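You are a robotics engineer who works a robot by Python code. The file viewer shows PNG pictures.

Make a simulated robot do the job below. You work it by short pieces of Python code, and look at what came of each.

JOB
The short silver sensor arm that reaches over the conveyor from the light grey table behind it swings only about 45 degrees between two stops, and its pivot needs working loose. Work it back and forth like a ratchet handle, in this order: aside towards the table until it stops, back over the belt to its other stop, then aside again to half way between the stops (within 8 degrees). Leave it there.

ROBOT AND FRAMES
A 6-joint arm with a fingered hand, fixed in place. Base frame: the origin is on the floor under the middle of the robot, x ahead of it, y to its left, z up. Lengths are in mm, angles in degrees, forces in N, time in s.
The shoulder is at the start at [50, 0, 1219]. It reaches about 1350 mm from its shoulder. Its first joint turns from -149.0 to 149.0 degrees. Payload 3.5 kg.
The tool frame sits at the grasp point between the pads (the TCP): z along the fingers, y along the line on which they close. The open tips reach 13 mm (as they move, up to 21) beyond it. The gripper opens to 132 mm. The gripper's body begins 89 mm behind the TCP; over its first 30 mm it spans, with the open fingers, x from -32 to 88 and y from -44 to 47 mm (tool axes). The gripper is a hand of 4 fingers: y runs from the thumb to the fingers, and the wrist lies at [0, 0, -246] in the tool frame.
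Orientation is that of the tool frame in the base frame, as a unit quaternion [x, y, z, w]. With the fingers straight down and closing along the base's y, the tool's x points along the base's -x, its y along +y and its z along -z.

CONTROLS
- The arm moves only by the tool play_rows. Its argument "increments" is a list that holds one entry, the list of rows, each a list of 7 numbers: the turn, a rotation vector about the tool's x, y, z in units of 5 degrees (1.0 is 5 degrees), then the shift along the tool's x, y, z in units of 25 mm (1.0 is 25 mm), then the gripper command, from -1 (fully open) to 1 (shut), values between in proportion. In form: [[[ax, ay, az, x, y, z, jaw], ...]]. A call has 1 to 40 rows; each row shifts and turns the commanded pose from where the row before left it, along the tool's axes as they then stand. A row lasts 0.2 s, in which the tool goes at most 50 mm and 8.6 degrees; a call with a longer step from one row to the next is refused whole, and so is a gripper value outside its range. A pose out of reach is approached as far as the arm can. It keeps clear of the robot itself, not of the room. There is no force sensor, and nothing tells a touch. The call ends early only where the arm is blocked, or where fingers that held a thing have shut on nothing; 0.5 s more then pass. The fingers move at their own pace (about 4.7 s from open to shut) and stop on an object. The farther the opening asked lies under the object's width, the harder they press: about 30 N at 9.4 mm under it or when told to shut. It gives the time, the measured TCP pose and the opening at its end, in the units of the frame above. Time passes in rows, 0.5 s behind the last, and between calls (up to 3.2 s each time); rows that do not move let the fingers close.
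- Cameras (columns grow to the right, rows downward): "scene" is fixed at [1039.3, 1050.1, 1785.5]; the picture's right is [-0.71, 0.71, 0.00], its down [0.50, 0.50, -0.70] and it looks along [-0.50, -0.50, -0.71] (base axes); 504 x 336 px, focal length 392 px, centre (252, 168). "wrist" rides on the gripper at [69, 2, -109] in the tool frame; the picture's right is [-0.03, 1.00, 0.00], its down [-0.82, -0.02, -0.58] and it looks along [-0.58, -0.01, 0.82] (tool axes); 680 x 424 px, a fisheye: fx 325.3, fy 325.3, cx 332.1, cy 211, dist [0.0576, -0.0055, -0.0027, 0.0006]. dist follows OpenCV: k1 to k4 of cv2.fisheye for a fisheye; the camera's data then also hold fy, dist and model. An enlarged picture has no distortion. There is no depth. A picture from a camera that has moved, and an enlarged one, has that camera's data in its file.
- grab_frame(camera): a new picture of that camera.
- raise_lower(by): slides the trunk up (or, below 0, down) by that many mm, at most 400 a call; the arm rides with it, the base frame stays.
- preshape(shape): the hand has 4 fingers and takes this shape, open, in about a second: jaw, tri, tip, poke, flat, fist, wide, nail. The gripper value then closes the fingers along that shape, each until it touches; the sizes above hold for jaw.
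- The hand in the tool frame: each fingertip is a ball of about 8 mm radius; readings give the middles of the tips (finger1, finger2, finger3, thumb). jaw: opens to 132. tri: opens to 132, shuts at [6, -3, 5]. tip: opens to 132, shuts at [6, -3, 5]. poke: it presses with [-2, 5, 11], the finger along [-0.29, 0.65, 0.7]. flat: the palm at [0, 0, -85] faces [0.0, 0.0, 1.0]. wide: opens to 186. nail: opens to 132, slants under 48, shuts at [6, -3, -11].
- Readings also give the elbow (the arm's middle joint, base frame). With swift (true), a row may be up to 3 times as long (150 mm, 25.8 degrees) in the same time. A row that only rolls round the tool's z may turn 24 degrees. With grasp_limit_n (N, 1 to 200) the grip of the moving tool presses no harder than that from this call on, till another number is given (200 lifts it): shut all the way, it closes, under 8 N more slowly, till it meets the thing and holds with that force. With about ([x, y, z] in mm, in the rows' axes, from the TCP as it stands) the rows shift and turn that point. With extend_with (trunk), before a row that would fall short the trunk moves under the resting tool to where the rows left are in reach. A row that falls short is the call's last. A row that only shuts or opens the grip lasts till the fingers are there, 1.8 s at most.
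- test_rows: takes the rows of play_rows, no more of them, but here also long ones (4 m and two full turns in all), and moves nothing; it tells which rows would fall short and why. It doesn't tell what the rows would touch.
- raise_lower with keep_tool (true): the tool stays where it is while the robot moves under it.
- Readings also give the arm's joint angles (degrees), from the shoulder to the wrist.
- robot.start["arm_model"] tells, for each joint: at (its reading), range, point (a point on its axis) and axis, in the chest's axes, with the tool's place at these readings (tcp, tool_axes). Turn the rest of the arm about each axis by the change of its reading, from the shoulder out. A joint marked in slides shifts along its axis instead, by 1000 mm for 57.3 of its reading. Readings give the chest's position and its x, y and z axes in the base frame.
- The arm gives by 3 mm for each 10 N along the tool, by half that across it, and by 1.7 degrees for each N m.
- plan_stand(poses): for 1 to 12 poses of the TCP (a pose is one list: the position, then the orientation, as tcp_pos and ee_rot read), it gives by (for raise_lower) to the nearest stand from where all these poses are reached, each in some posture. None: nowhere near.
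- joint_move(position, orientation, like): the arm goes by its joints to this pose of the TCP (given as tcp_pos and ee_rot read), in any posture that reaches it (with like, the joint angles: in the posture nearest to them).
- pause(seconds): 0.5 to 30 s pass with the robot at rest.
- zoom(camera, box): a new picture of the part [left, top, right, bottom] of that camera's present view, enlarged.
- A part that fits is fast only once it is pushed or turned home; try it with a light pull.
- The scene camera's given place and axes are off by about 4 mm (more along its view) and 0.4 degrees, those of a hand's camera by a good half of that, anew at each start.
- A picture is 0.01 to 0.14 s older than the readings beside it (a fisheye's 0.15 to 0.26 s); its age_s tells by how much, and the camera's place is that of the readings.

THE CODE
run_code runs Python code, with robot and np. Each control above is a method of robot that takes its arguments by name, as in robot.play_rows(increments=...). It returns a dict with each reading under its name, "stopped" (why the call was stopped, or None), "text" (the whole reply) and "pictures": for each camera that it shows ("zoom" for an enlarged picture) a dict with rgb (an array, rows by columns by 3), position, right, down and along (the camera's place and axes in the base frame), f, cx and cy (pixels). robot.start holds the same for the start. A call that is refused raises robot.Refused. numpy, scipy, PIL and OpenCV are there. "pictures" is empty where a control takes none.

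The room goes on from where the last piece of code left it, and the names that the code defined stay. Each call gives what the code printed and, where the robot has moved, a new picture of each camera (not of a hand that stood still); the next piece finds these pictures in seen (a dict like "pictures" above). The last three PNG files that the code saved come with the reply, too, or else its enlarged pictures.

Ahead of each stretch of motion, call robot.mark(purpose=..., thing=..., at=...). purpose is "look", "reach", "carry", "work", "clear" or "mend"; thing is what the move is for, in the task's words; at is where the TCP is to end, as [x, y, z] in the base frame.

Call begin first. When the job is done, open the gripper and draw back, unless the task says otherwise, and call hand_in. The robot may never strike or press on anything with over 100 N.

Request:
begin()

```text
The code runs in /workdir/runs/start0.
t: 0.0
tcp_pos: [944.1, 198.1, 971.8]
ee_rot: [0.0, 1.0, 0.0, 0.0]
grip_width: 131.8
shape: jaw
fingertips: [[18.1, 74.3, 5.1], [-17.9, 73.9, 5.5], [-16.9, -73.6, 4.7], [17.8, -73.4, 5.0]]
joint angles: [-12.5, 0.0, 10.3, 14.7, 0.0, -90.0, -77.5]
elbow: [846.1, 178.1, 1216.6]
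trunk travel left (down, up): [-884.0, 86.0]
chest position: [-0.1, 0.8, 1219.4]
chest axes: [[1.0, 0.0, 0.0], [0.0, 1.0, 0.0], [0.0, 0.0, 1.0]]
at 0 s; pictures: scene, wrist
```

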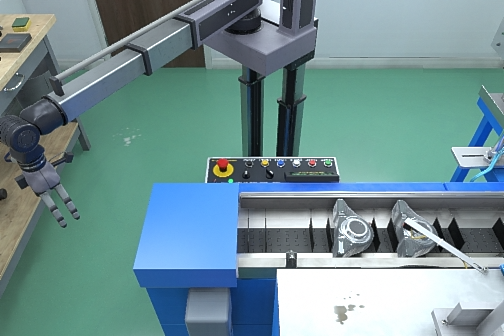

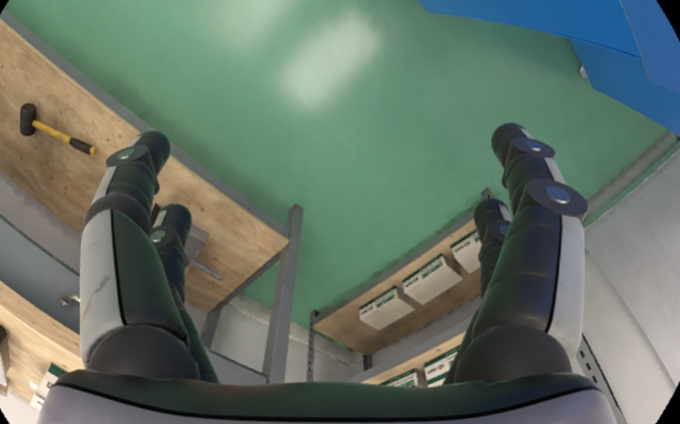

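```python
from PIL import Image
print(robot.start.keys())
print(robot.start['arm_model'])
p=robot.start['pictures']['scene']
print({k:v for k,v in p.items() if k!='rgb'})
z1=robot.zoom(camera='scene',box=[378,196,504,280])
print(z1['text'])
print({k:v for k,v in z1['pictures']['zoom'].items() if k!='rgb'}, z1['pictures']['zoom']['rgb'].shape)
z2=robot.zoom(camera='scene',box=[252,168,504,336])
Image.fromarray(z1['pictures']['zoom']['rgb']).save('z1.png')
Image.fromarray(z2['pictures']['zoom']['rgb']).save('z2.png')
Image.fromarray(p['rgb']).resize((1512,1008),Image.LANCZOS).save('s.png')
```

```text
dict_keys(['stopped', 'text', 't', 'tcp_pos', 'ee_rot', 'grip_width', 'shape', 'fingertips', 'joint angles', 'elbow', 'trunk travel left (down, up)', 'chest position', 'chest axes', 'pictures', 'arm_model'])
{'at': [-12.45, 0.0, 10.26, 14.67, 0.0, -90.0, -77.54], 'range': [[-147.0, 147.0], [0.0, 0.0], [0.0, 18.0], [0.0, 18.0], [-164.0, 164.0], [-115.0, 115.0], [-172.0, 172.0]], 'point': [[50.0, 0.0, -110.0], [50.0, 0.0, 0.0], [576.5, 116.3, 0.0], [846.1, 175.8, 0.0], [846.1, 175.8, 0.0], [943.8, 197.4, 0.0], [943.8, 197.4, -65.0]], 'axis': [[0.0, 0.0, -1.0], [0.0, 0.0, 0.0], [0.9765, 0.2157, 0.0], [0.9765, 0.2157, 0.0], [0.9765, 0.2157, 0.0], [0.2157, -0.9765, 0.0], [0.0, -0.0001, -1.0]], 'slides': [False, False, True, True, False, False, False], 'tcp': [943.8, 197.4, -246.4], 'tool_axes': [[-1.0, 0.0, 0.0], [0.0, 1.0, -0.0001], [0.0, -0.0001, -1.0]]}
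{'position': array([1039.3, 1050.1, 1785.5]), 'right': array([-0.7064,  0.7078,  0.    ]), 'down': array([ 0.502 ,  0.5011, -0.7049]), 'along': array([-0.4989, -0.498 , -0.7093]), 'f': 391.6, 'cx': 252.0, 'cy': 168.0, 'age_s': 0.059}
4.00 times; it has an f, cx and cy of its own
{'position': array([1039.3, 1050.1, 1785.5]), 'right': array([-0.7064,  0.7078,  0.    ]), 'down': array([ 0.502 ,  0.5011, -0.7049]), 'along': array([-0.4989, -0.498 , -0.7093]), 'f': 1566.3, 'cx': -504.0, 'cy': -112.0, 'age_s': 0.059} (336, 504, 3)
at 0 s; pictures: z1.png, z2.png, s.png
```

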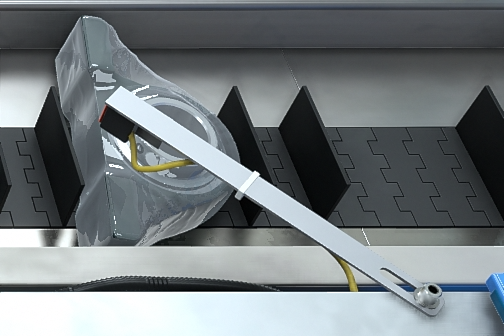

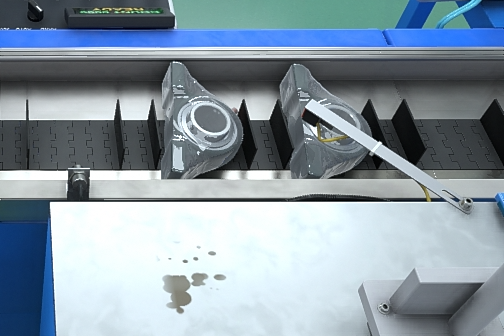

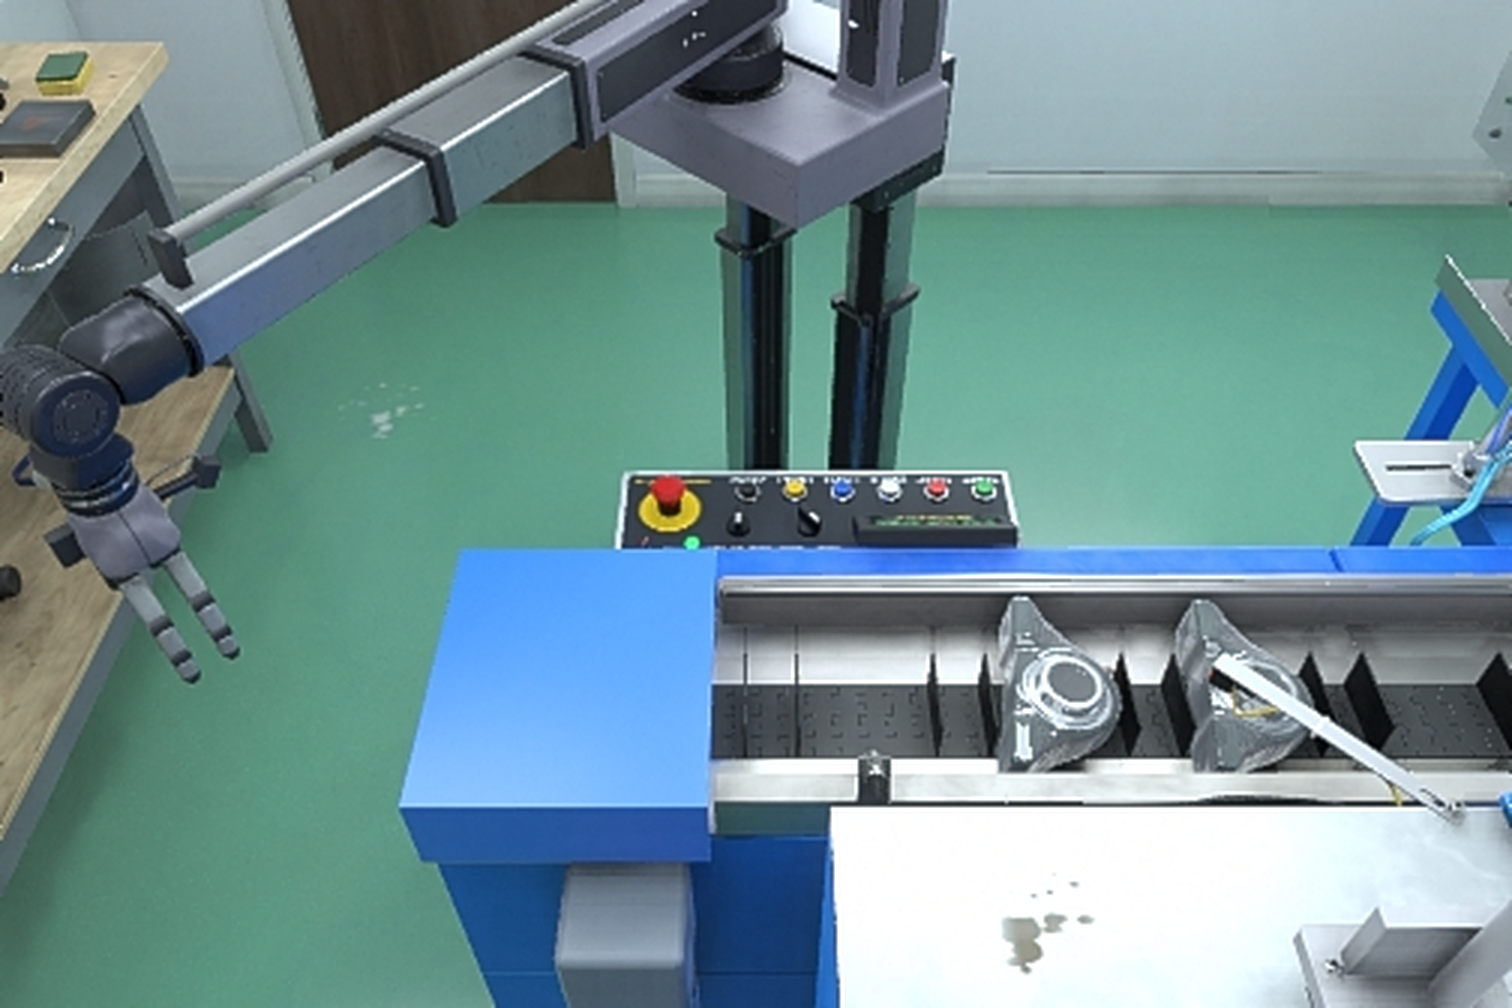

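```python
def zs(box,name,cam='scene',k=2):
    z=robot.zoom(camera=cam,box=box)['pictures']['zoom']
    im=Image.fromarray(z['rgb']); im.resize((im.width*k,im.height*k),Image.LANCZOS).save(name)
    return z
za=zs([390,204,462,252],'za.png'); zb=zs([432,236,504,284],'zb.png'); zc=zs([384,256,504,336],'zc.png')
def ray(p,u,v):
    d=p['along']+p['right']*(u-p['cx'])/p['f']+p['down']*(v-p['cy'])/p['f']
    return np.array(p['position']),d/np.linalg.norm(d)
def atz(p,u,v,z):
    o,d=ray(p,u,v); return o+d*(z-o[2])/d[2]
Z=z1['pictures']['zoom']
for z in (750,800,850,900,950,1000):
    a=atz(Z,428,299,z);b=atz(Z,114,94,z)
    print(z,a.round(),b.round(),np.linalg.norm(a-b).round(), np.degrees(np.arctan2(*(b-a)[1::-1])), np.linalg.norm(atz(Z,106,101,z)-atz(Z,122,86,z)))
```

```text
750 [ 127. 1113.  750.] [121. 853. 750.] 261.0 -91.51354932555681 23.31496035723068
800 [ 171. 1110.  800.] [165. 862. 800.] 248.0 -91.51354932555681 22.18917762631656
850 [ 215. 1107.  850.] [209. 872. 850.] 236.0 -91.51354932555681 21.063394895402432
900 [ 260. 1104.  900.] [254. 881. 900.] 223.0 -91.51354932555681 19.937612164488534
950 [ 304. 1101.  950.] [298. 891. 950.] 210.0 -91.51354932555682 18.81182943357441
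1000 [ 348. 1098. 1000.] [ 342.  900. 1000.] 198.0 -91.5135493255568 17.686046702660285
at 0 s; pictures: za.png, zb.png, zc.png
```

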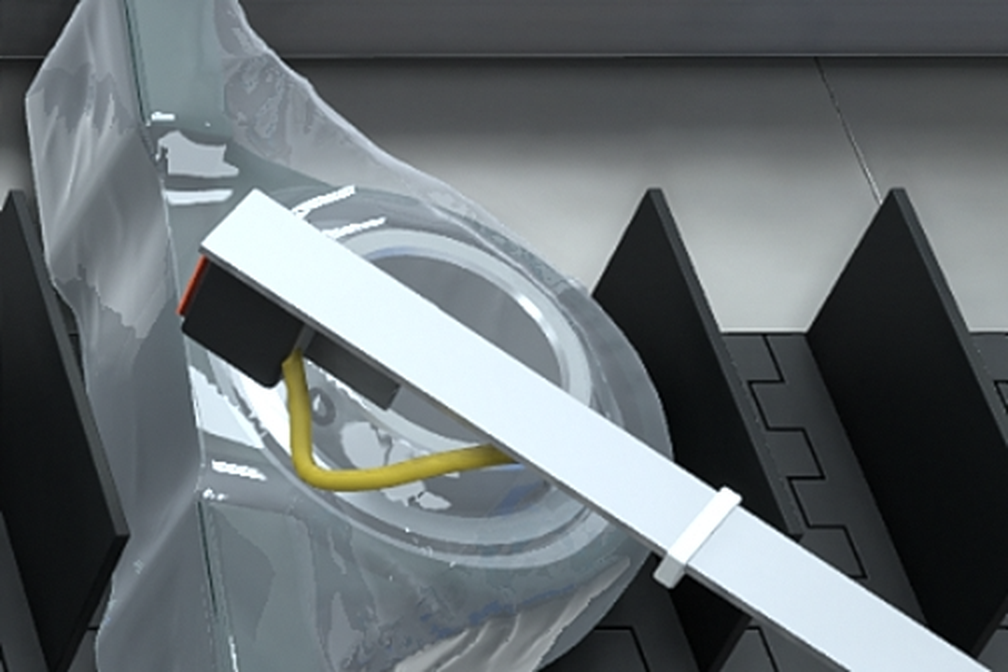

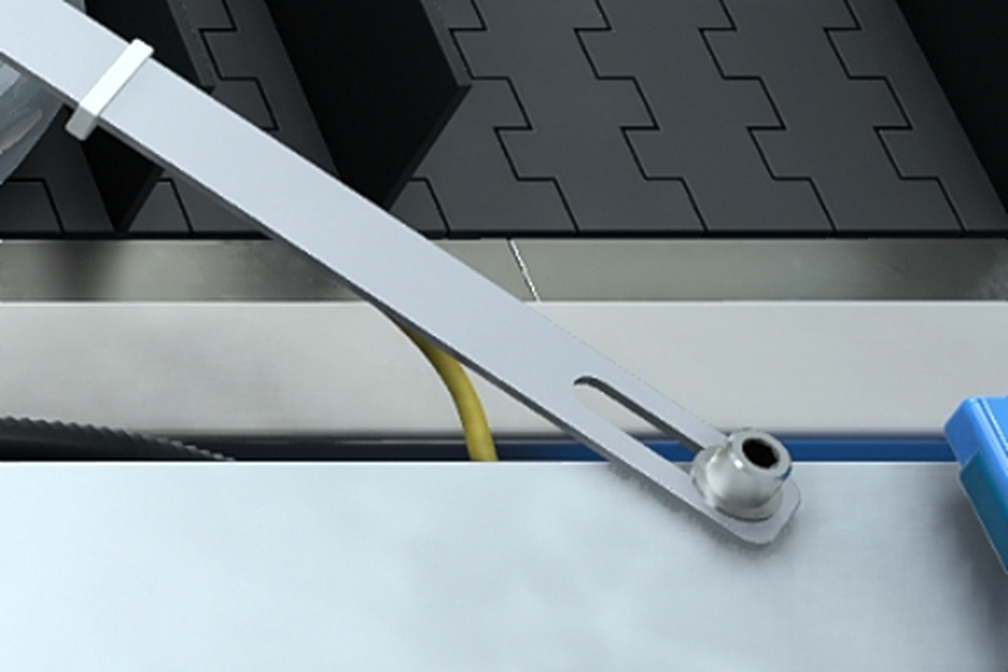

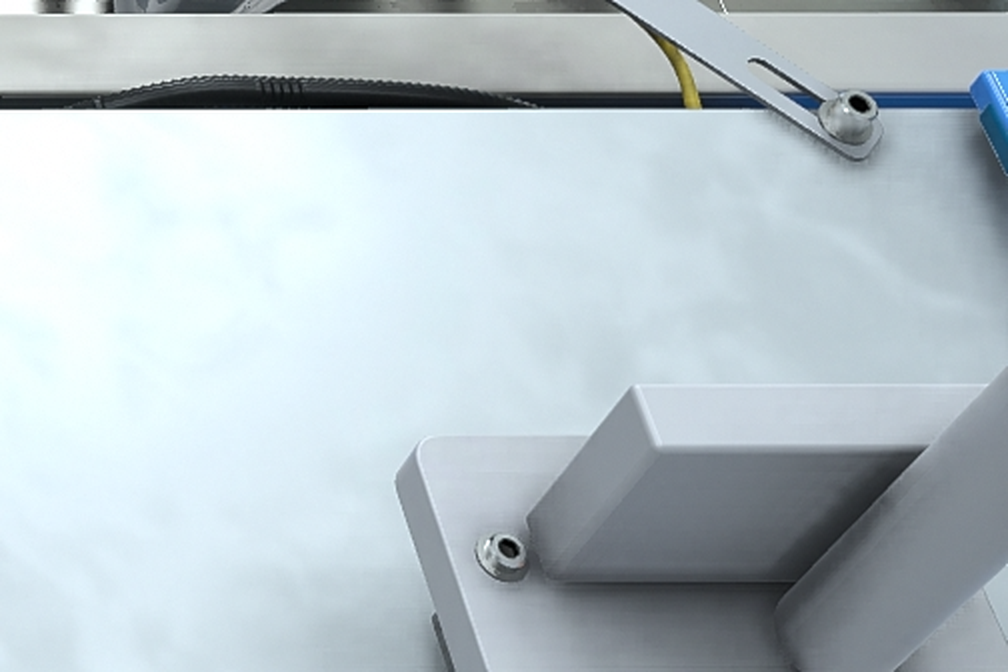

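```python
w=robot.start['pictures']['wrist']
print({k:v for k,v in w.items() if k!='rgb'})
Image.fromarray(w['rgb']).resize((1360,848),Image.LANCZOS).save('w.png')
zw=zs([400,0,680,175],'zw.png',cam='wrist',k=2)
print({k:v for k,v in zw.items() if k!='rgb'},zw['rgb'].shape)
zd=zs([100,168,352,336],'zd.png')
```

```text
{'position': array([ 874.7,  198.8, 1080.1]), 'right': array([ 2.730e-02,  9.997e-01, -6.000e-04]), 'down': array([ 0.8161, -0.022 ,  0.5775]), 'along': array([ 0.5773, -0.0162, -0.8164]), 'f': 325.3, 'cx': 332.1, 'cy': 211.0, 'fy': 325.3, 'dist': array([ 0.0576, -0.0055, -0.0027,  0.0006]), 'model': 'fisheye', 'age_s': 0.212}
{'position': array([ 874.7,  198.8, 1080.1]), 'right': array([ 2.730e-02,  9.997e-01, -6.000e-04]), 'down': array([ 0.8161, -0.022 ,  0.5775]), 'along': array([ 0.5773, -0.0162, -0.8164]), 'f': 334.7, 'cx': -37.8, 'cy': 717.5, 'age_s': 0.212} (680, 680, 3)
at 0 s; pictures: w.png, zw.png, zd.png
```

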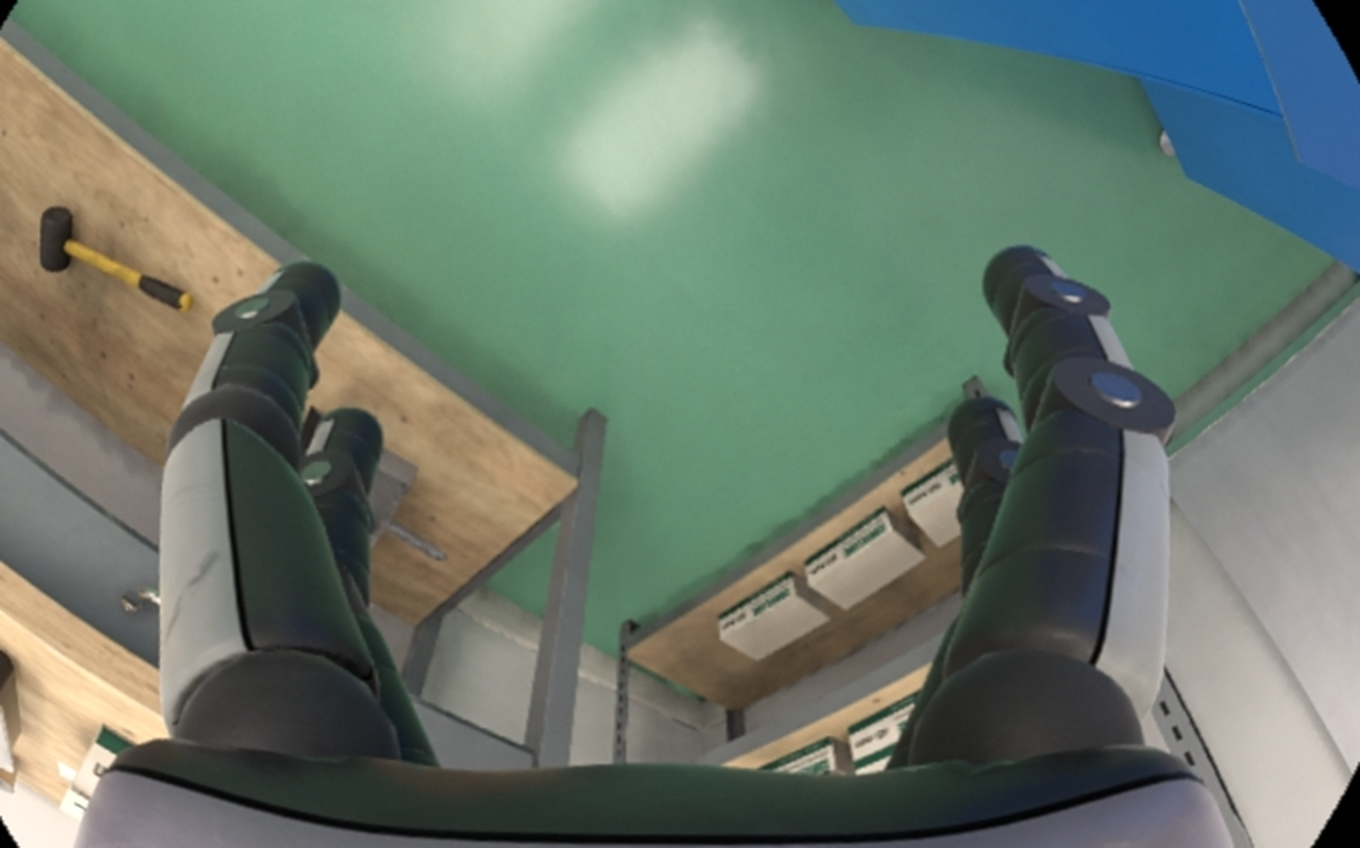

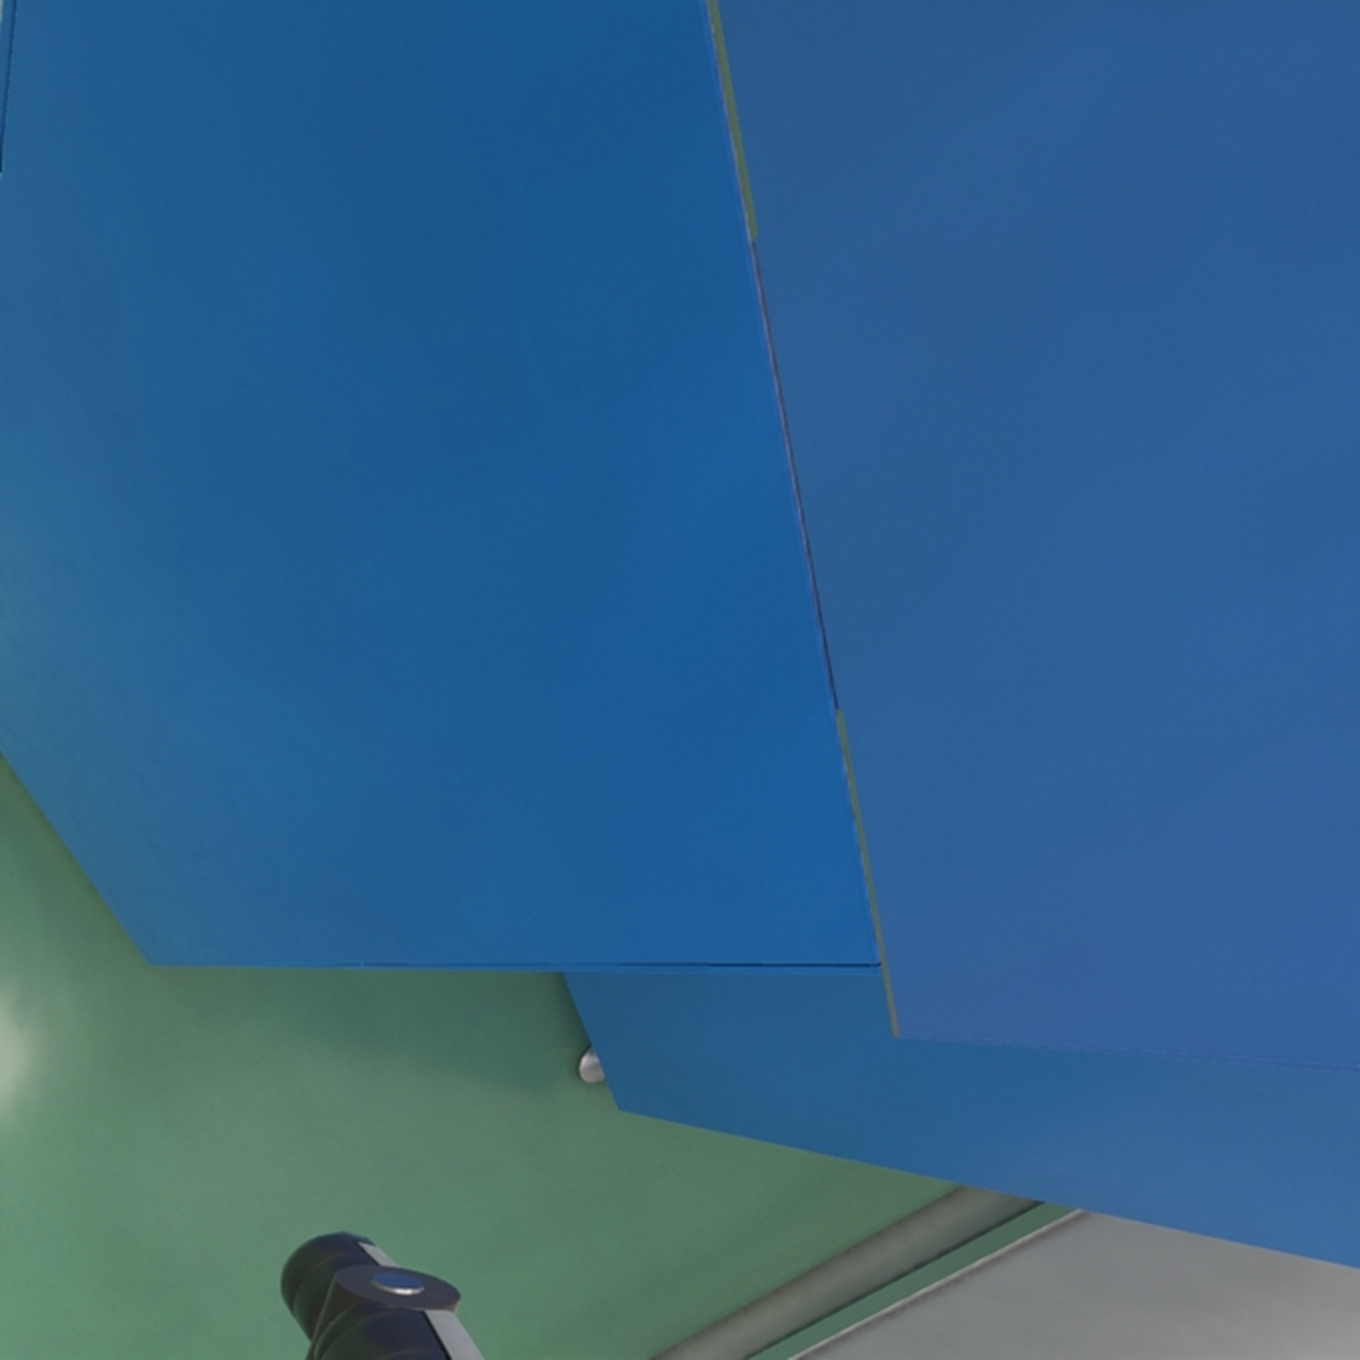

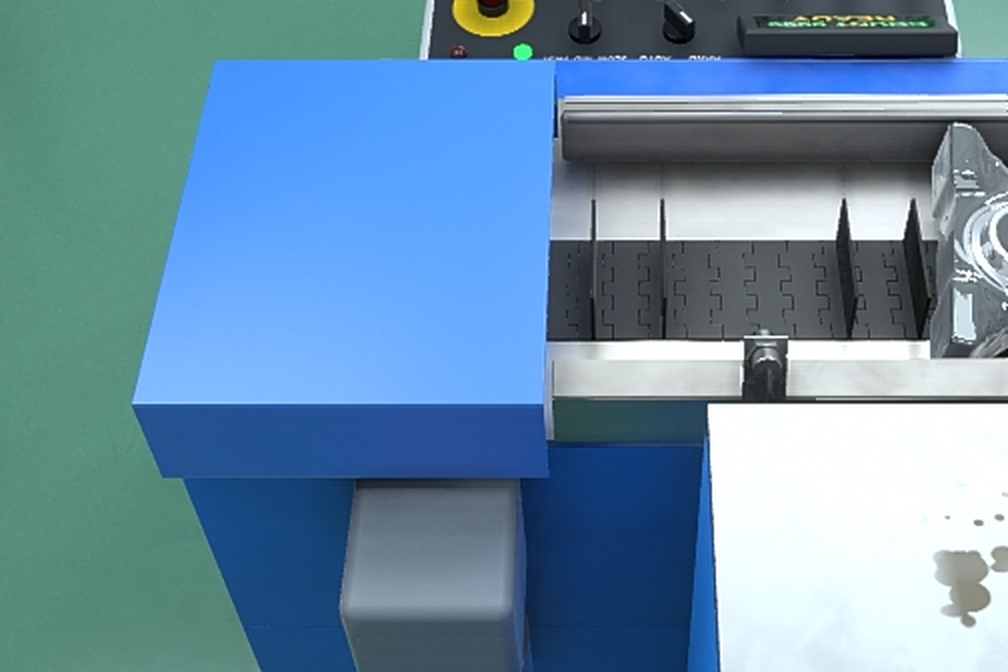

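```python
def tri(rays):
    A=np.zeros((3,3));b=np.zeros(3)
    for o,d in rays:
        M=np.eye(3)-np.outer(d,d);A+=M;b+=M@o
    P=np.linalg.solve(A,b)
    return P,[float(np.linalg.norm(np.cross(P-o,d)).round(1)) for o,d in rays]
P,e=tri([ray(zw,449,518),ray(zd,81.5,238.5)]);print(P,e)
for z in range(800,1050,25): print(z,atz(zd,66.5,202,z).round(), atz(zd,108,30,z).round(), atz(zd,277,30,z).round(), atz(zd,354,202,z).round())
print(atz(zw,75,482,0), atz(zw,310,555,0))
```

```text
[896.31269013 493.42479566 845.15367408] [4.9, 4.9]
800 [868. 405. 800.] [634. 172. 800.] [430. 377. 800.] [581. 692. 800.]
825 [872. 421. 825.] [644. 194. 825.] [445. 394. 825.] [593. 701. 825.]
850 [876. 438. 850.] [654. 217. 850.] [461. 411. 850.] [604. 710. 850.]
875 [881. 454. 875.] [665. 239. 875.] [476. 428. 875.] [616. 720. 875.]
900 [885. 470. 900.] [675. 261. 900.] [492. 445. 900.] [627. 729. 900.]
925 [889. 487. 925.] [685. 284. 925.] [507. 462. 925.] [639. 738. 925.]
950 [894. 503. 950.] [696. 306. 950.] [523. 479. 950.] [651. 747. 950.]
975 [898. 519. 975.] [706. 328. 975.] [538. 496. 975.] [662. 756. 975.]
1000 [ 903.  536. 1000.] [ 716.  350. 1000.] [ 554.  513. 1000.] [ 674.  765. 1000.]
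1025 [ 907.  552. 1025.] [ 726.  373. 1025.] [ 569.  530. 1025.] [ 686.  774. 1025.]
[885.54591176 495.72872322   0.        ] [1080.841516   1215.81456782    0.        ]
at 0 s; pictures: none, as the robot has not moved
```

```python
from scipy.spatial.transform import Rotation as Rot, Slerp
ze=zs([378,110,504,194],'ze.png')
zf=zs([324,0,504,120],'zf.png')
# end edge and tie direction
for nm,p_,a,b in (('tip',za,(201,246),(255,188)),('tie',za,(668,553),(724,487))):
    A=atz(p_,a[0]/2,a[1]/2,950);B=atz(p_,b[0]/2,b[1]/2,950);print(nm,A.round(1),B.round(1),np.linalg.norm(A-B),np.degrees(np.arctan2(*(A-B)[1::-1])))
def Rdown(yaw): # yaw = azimuth of tool x
    c,s=np.cos(np.radians(yaw)),np.sin(np.radians(yaw))
    x=np.array([c,s,0]);z=np.array([0,0,-1.]);return Rot.from_matrix(np.c_[x,np.cross(z,x),z])
def rows_from(poses,p0,R0):
    rows=[];p=np.array(p0,float);R=R0
    for q,Rq,j in poses:
        rv=(R.inv()*Rq).as_rotvec(degrees=True)/5; sh=R.inv().apply(np.array(q)-p)/25
        rows.append([*map(float,rv),*map(float,sh),float(j)]);p=np.array(q,float);R=Rq
    return rows
p0=np.array(robot.start['tcp_pos']);R0=Rot.from_quat(robot.start['ee_rot'])
print(robot.test_rows(increments=[rows_from([([860,290,1045],Rdown(190),-1),([500,680,1050],Rdown(250),-1),([300,890,1040],Rdown(270),-1),([300,920,940],Rdown(270),-1),([430,970,940],Rdown(315),-1)],p0,R0)])['text'])
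```

```text
tip [308.2 890.4 950. ] [288.5 890.6 950. ] 19.673705895748757 -0.745622952851839
tie [310.6 985.2 950. ] [290.  985.7 950. ] 20.637941556230494 -1.4912280218029887
would fall short: row 1, 2, 3, 4, 5 (row 1: the arm can't take that pose from this posture; short by 143.0 mm and 10.0 degrees; no clear posture reaches the last pose from here; with extend_with the robot looks for a place from which the rows are in reach)
fingertips at the last pose, as now bent (base frame): [[390.0, 904.0, 936.0], [365.0, 930.0, 936.0], [469.0, 1034.0, 936.0], [495.0, 1009.0, 936.0]]
at 0 s; pictures: scene, wrist, ze.png, zf.png
```

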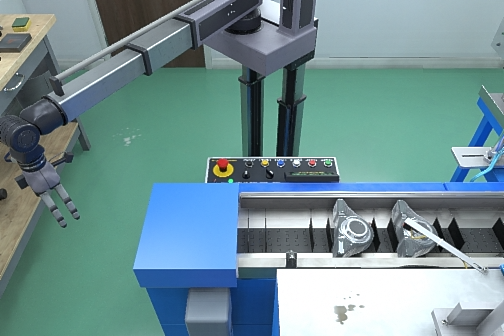

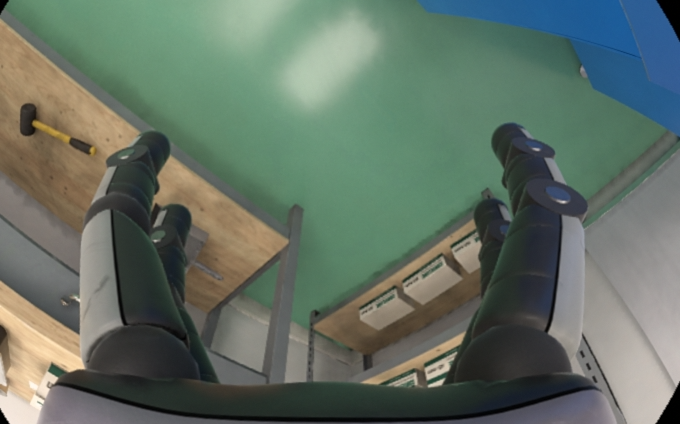

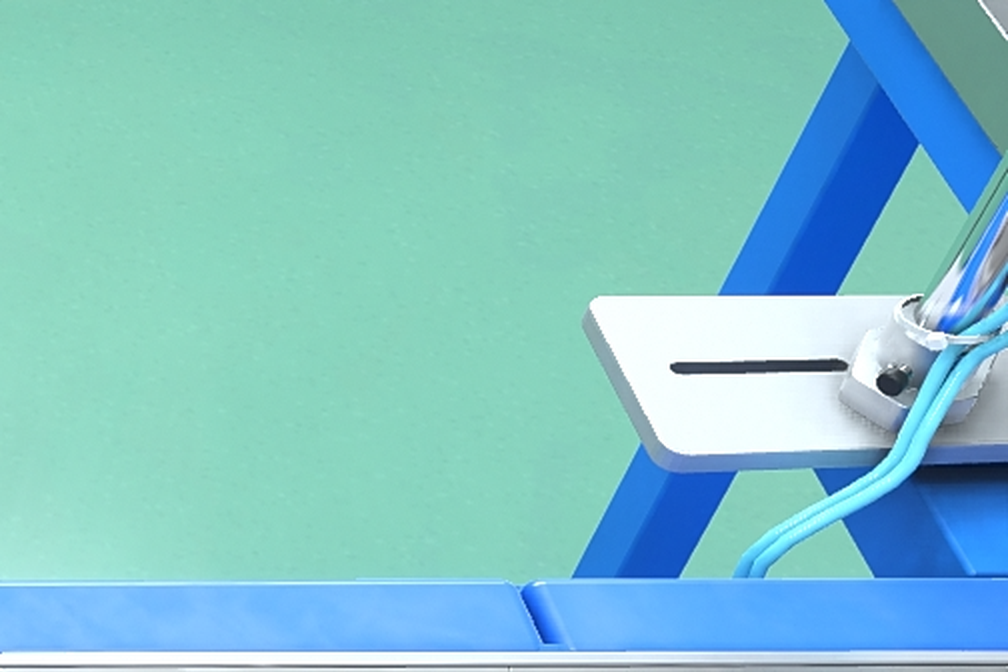

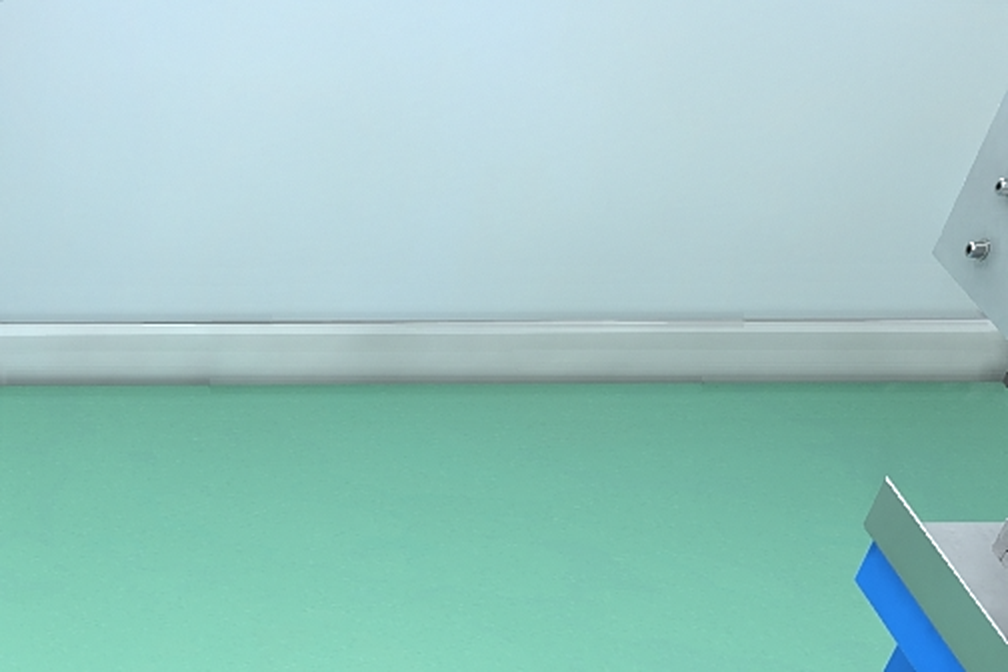

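```python
for dz in (5,15,30,45,60,-15,-30,-45,-60,-100):
    print(dz,robot.test_rows(increments=[rows_from([(p0+[0,0,dz],R0,-1)],p0,R0)])['text'].split('\n')[0])
z=p0[2]
print(robot.test_rows(increments=[rows_from([([860,290,z],Rdown(190),-1),([500,680,z],Rdown(250),-1),([300,890,z],Rdown(270),-1),([300,920,z],Rdown(262),-1),([430,970,z],Rdown(320),-1)],p0,R0)])['text'])
print(robot.plan_stand(poses=[[300,890,1040,*Rdown(270).as_quat()]])['text'])
print(robot.plan_stand(poses=[[300,920,940,*Rdown(270).as_quat()]])['text'])
```

```text
5 would fall short: row 1 (row 1: the arm can't take that pose from this posture; short by 5.0 mm and 0.0 degrees; no clear posture reaches the last pose from here; with extend_with the robot looks for a place from which the rows are in reach)
15 would fall short: row 1 (row 1: the arm can't take that pose from this posture; short by 15.0 mm and 0.0 degrees; no clear posture reaches the last pose from here; with extend_with the robot looks for a place from which the rows are in reach)
30 would fall short: row 1 (row 1: the arm can't take that pose from this posture; short by 30.0 mm and 0.0 degrees; no clear posture reaches the last pose from here; with extend_with the robot looks for a place from which the rows are in reach)
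45 would fall short: row 1 (row 1: the arm can't take that pose from this posture; short by 45.0 mm and 0.0 degrees; no clear posture reaches the last pose from here; with extend_with the robot looks for a place from which the rows are in reach)
60 would fall short: row 1 (row 1: the arm can't take that pose from this posture; short by 60.0 mm and 0.0 degrees; no clear posture reaches the last pose from here; with extend_with the robot looks for a place from which the rows are in reach)
-15 would fall short: row 1 (row 1: the arm can't take that pose from this posture; short by 15.0 mm and 0.0 degrees; no clear posture reaches the last pose from here; with extend_with the robot looks for a place from which the rows are in reach)
-30 would fall short: row 1 (row 1: the arm can't take that pose from this posture; short by 30.0 mm and 0.0 degrees; no clear posture reaches the last pose from here; with extend_with the robot looks for a place from which the rows are in reach)
-45 would fall short: row 1 (row 1: the arm can't take that pose from this posture; short by 45.0 mm and 0.0 degrees; no clear posture reaches the last pose from here; with extend_with the robot looks for a place from which the rows are in reach)
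-60 would fall short: row 1 (row 1: the arm can't take that pose from this posture; short by 60.0 mm and 0.0 degrees; no clear posture reaches the last pose from here; with extend_with the robot looks for a place from which the rows are in reach)
-100 would fall short: row 1 (row 1: the arm can't take that pose from this posture; short by 100.0 mm and 0.0 degrees; the last pose is in reach with the trunk moved by -100.0 mm; with extend_with the robot looks for a place from which the rows are in reach)
every row is in reach
fingertips at the last pose, as now bent (base frame): [[396.0, 901.0, 968.0], [368.0, 924.0, 968.0], [463.0, 1038.0, 968.0], [491.0, 1014.0, 968.0]]
by: None
by: None
at 0 s; pictures: scene, wrist
```

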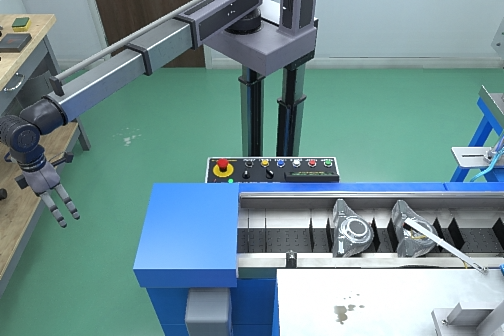

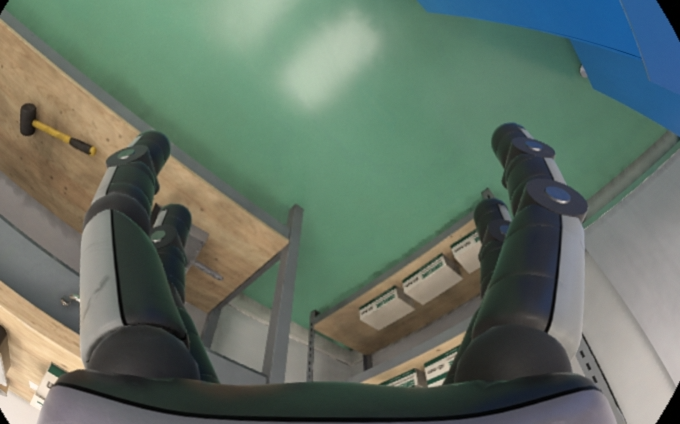

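```python
def yaw_of(r):
    x=Rot.from_quat(r['ee_rot']).apply([1,0,0]);return np.degrees(np.arctan2(x[1],x[0]))%360
def show(r):
    print('t',r['t'],'tcp',r['tcp_pos'],'yaw',round(yaw_of(r),2),'zaxis',Rot.from_quat(r['ee_rot']).apply([0,0,1]).round(4),'w',r['grip_width'],'stop',r['stopped'],'J',r['joint angles'])
def ease(n):
    t=np.arange(1,n+1)/n; return 0.5-0.5*np.cos(np.pi*t)
def line(pa,ya,pb,yb,n,jaw):
    pa=np.array(pa,float);pb=np.array(pb,float)
    return rows_from([(pa+(pb-pa)*s,Rdown(ya+(yb-ya)*s),jaw) for s in ease(n)],pa,Rdown(ya))
robot.mark(purpose='reach',thing='silver sensor arm',at=[380,820,1042])
r=robot.raise_lower(by=70);show(r)
pa=np.array(r['tcp_pos']);pb=np.array([380,820,pa[2]])
rows=line(pa,yaw_of(r),pb,262,28,-1)
print(robot.test_rows(increments=[rows])['text'])
if pa[2]>1030:
    r=robot.play_rows(increments=[rows]);show(r)
```

```text
t 1.4 tcp [942.3, 196.9, 1042.9] yaw 180.0 zaxis [ 0.  0. -1.] w 131.8 stop None J [-12.4, 0.0, 10.3, 14.7, 0.0, -90.0, -77.6]
every row is in reach
fingertips at the last pose, as now bent (base frame): [[306.0, 813.0, 1038.0], [311.0, 849.0, 1038.0], [458.0, 828.0, 1038.0], [453.0, 793.0, 1038.0]]
t 7.3 tcp [381.9, 819.5, 1042.3] yaw 261.97 zaxis [-2.8e-03  2.0e-04 -1.0e+00] w 131.8 stop None J [-67.9, 0.0, 9.8, 13.4, 0.1, -90.0, -104.1]
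at 7 s; pictures: scene, wrist
```

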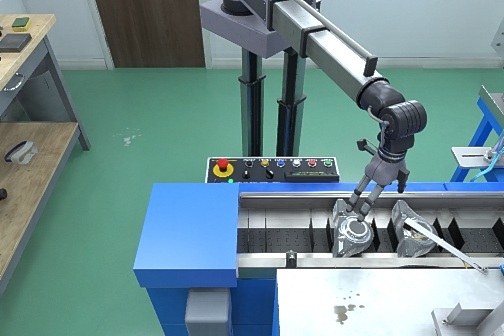

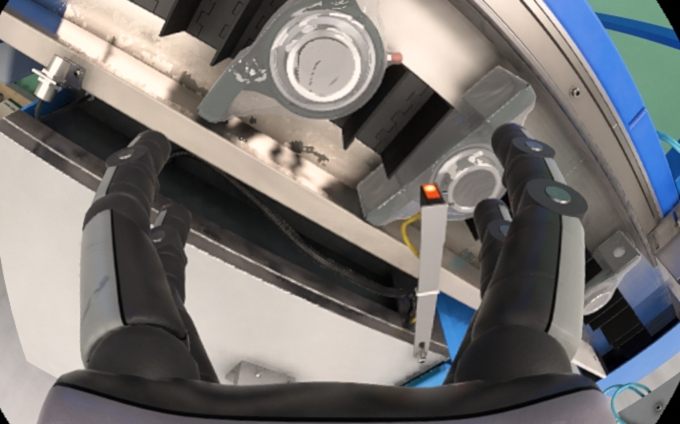

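```python
w1=seen['wrist'];r1=r
wa=zs([335,175,535,375],'wa.png',cam='wrist',k=2)
wb=zs([395,170,470,245],'wb.png',cam='wrist',k=1)
wc=zs([380,285,470,375],'wc.png',cam='wrist',k=1)
for q in (wa,wb,wc):print({k:v for k,v in q.items() if k!='rgb'},q['rgb'].shape)
```

```text
{'position': array([ 370.8,  751.4, 1150.9]), 'right': array([-0.9866,  0.1633,  0.0016]), 'down': array([0.1342, 0.8049, 0.578 ]), 'along': array([ 0.0932,  0.5705, -0.816 ]), 'f': 900.1, 'cx': -8.2, 'cy': 117.9, 'age_s': 0.222} (680, 680, 3)
{'position': array([ 370.8,  751.4, 1150.9]), 'right': array([-0.9866,  0.1633,  0.0016]), 'down': array([0.1342, 0.8049, 0.578 ]), 'along': array([ 0.0932,  0.5705, -0.816 ]), 'f': 2536.7, 'cx': -476.1, 'cy': 368.8, 'age_s': 0.222} (680, 680, 3)
{'position': array([ 370.8,  751.4, 1150.9]), 'right': array([-0.9866,  0.1633,  0.0016]), 'down': array([0.1342, 0.8049, 0.578 ]), 'along': array([ 0.0932,  0.5705, -0.816 ]), 'f': 1987.0, 'cx': -289.1, 'cy': -461.8, 'age_s': 0.222} (680, 680, 3)
at 7 s; pictures: wa.png, wb.png, wc.png
```

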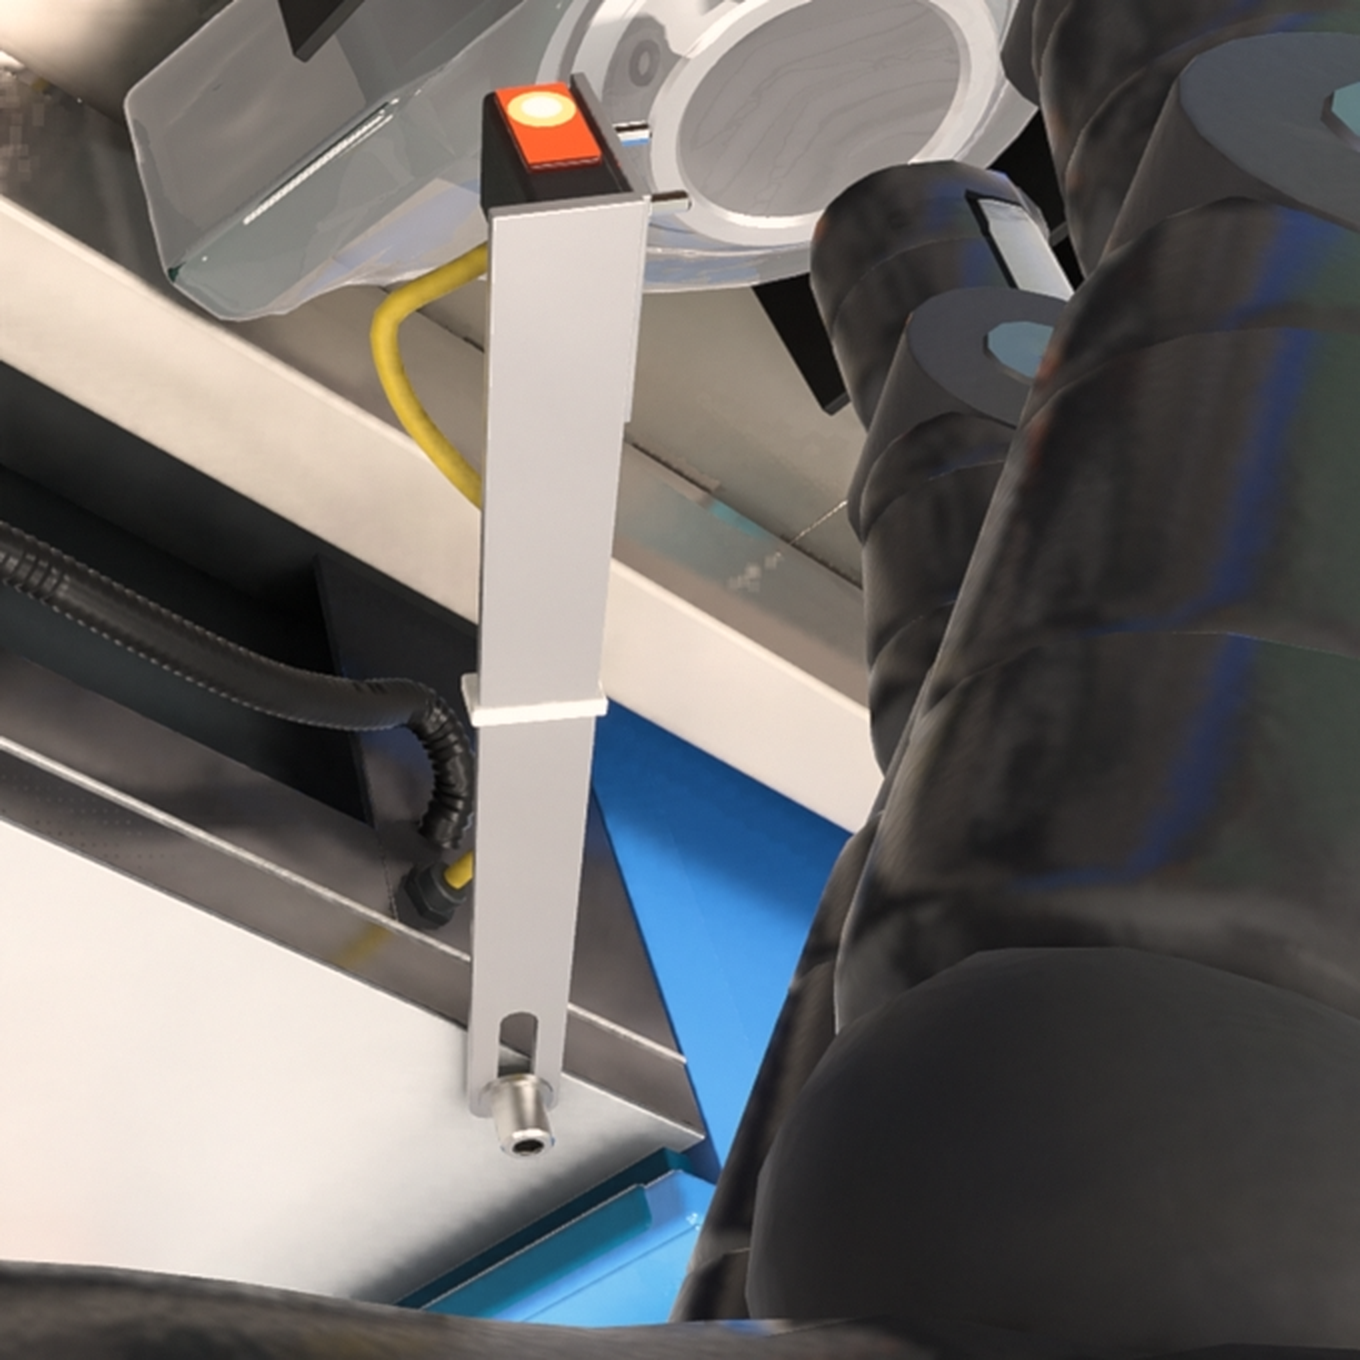

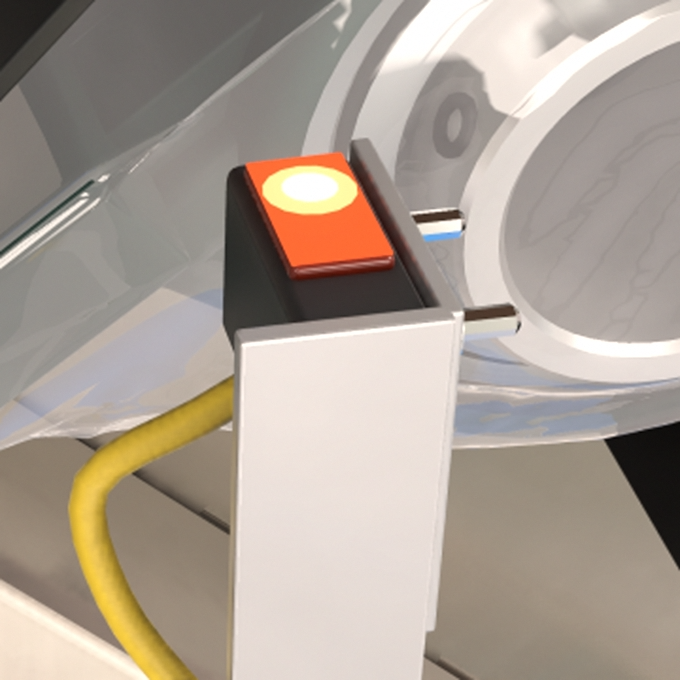

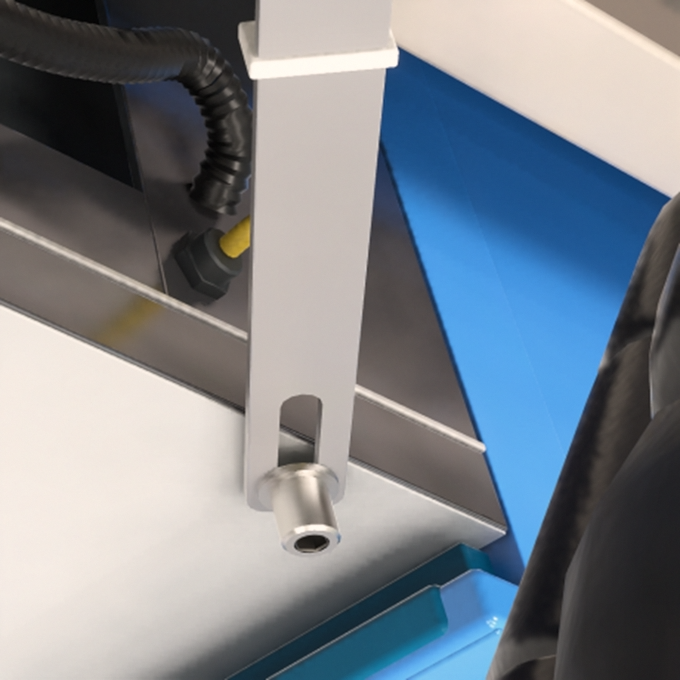

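```python
feat={'tipA':[(za,201/2,246/2),(wb,240,338)],'tipB':[(za,255/2,188/2),(wb,462,317)],
'bolt':[(zb,760/2,453/2),(wc,311,543)],'slot':[(zb,578/2,377/2),(wc,301,394)],
'tieA':[(zb,88/2,110/2),(wc,250,72)],'tieB':[(zb,146/2,44/2),(wc,398,59)],
'redlowA':[(za,180/2,312/2),(wb,245,162)]}
for k,v in feat.items():
    P,e=tri([ray(*a) for a in v]);print(k,P.round(1),e)
```

```text
tipA [325.5 891.8 965. ] [3.7, 3.7]
tipB [306.1 892.4 965. ] [3.4, 3.4]
bolt [ 322.5 1098.3  976.5] [3.0, 3.0]
slot [ 321.4 1070.9  966.3] [3.6, 3.6]
tieA [329.4 986.9 966.7] [3.4, 3.4]
tieB [308.6 987.9 966.4] [3.3, 3.3]
redlowA [318.5 891.3 937.3] [4.1, 4.1]
at 7 s; pictures: none, as the robot has not moved
```

```python
def plane(p_,a,b):
    o,d1=ray(p_,*a);_,d2=ray(p_,*b);n=np.cross(d1,d2);n/=np.linalg.norm(n);return n,n@o
for z in (940,950,955,960,965):
    a=atz(zb,100/2,461/2,z);b=atz(zb,900/2,461/2,z)
    c=atz(wc,0,302,z);d=atz(wc,507,533,z);e_=atz(wa,0,818/2,z)
    print(z,'scene t',((a[0]+a[1])/2**.5).round(1),((b[0]+b[1])/2**.5).round(1),'wrist t',((e_[0]+e_[1])/2**.5).round(1),((c[0]+c[1])/2**.5).round(1),((d[0]+d[1])/2**.5).round(1),d.round())
for nm,q,uv in (('s',zb,(760/2,453/2)),('w',wc,(311,543))):
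    P=atz(q,*uv,976.5);print(nm,P.round(1),(P[0]+P[1])/2**.5)
wd=zs([400,335,445,380],'wd.png',cam='wrist',k=1)
zg=zs([468,256,504,280],'zg.png')
we=zs([0,40,420,424],'we.png',cam='wrist',k=2)
```

```text
940 scene t 982.4 982.6 wrist t 1021.1 1020.9 1021.5 [ 277. 1168.  940.]
950 scene t 988.3 988.4 wrist t 1010.3 1010.1 1010.7 [ 281. 1148.  950.]
955 scene t 991.2 991.4 wrist t 1004.9 1004.7 1005.3 [ 283. 1138.  955.]
960 scene t 994.2 994.3 wrist t 999.5 999.3 999.9 [ 286. 1128.  960.]
965 scene t 997.1 997.2 wrist t 994.1 993.9 994.4 [ 288. 1119.  965.]
s [ 318.5 1099.1  976.5] 1002.4307450210623
w [ 325.2 1093.7  976.5] 1003.2649550190071
at 7 s; pictures: wd.png, zg.png, we.png
```

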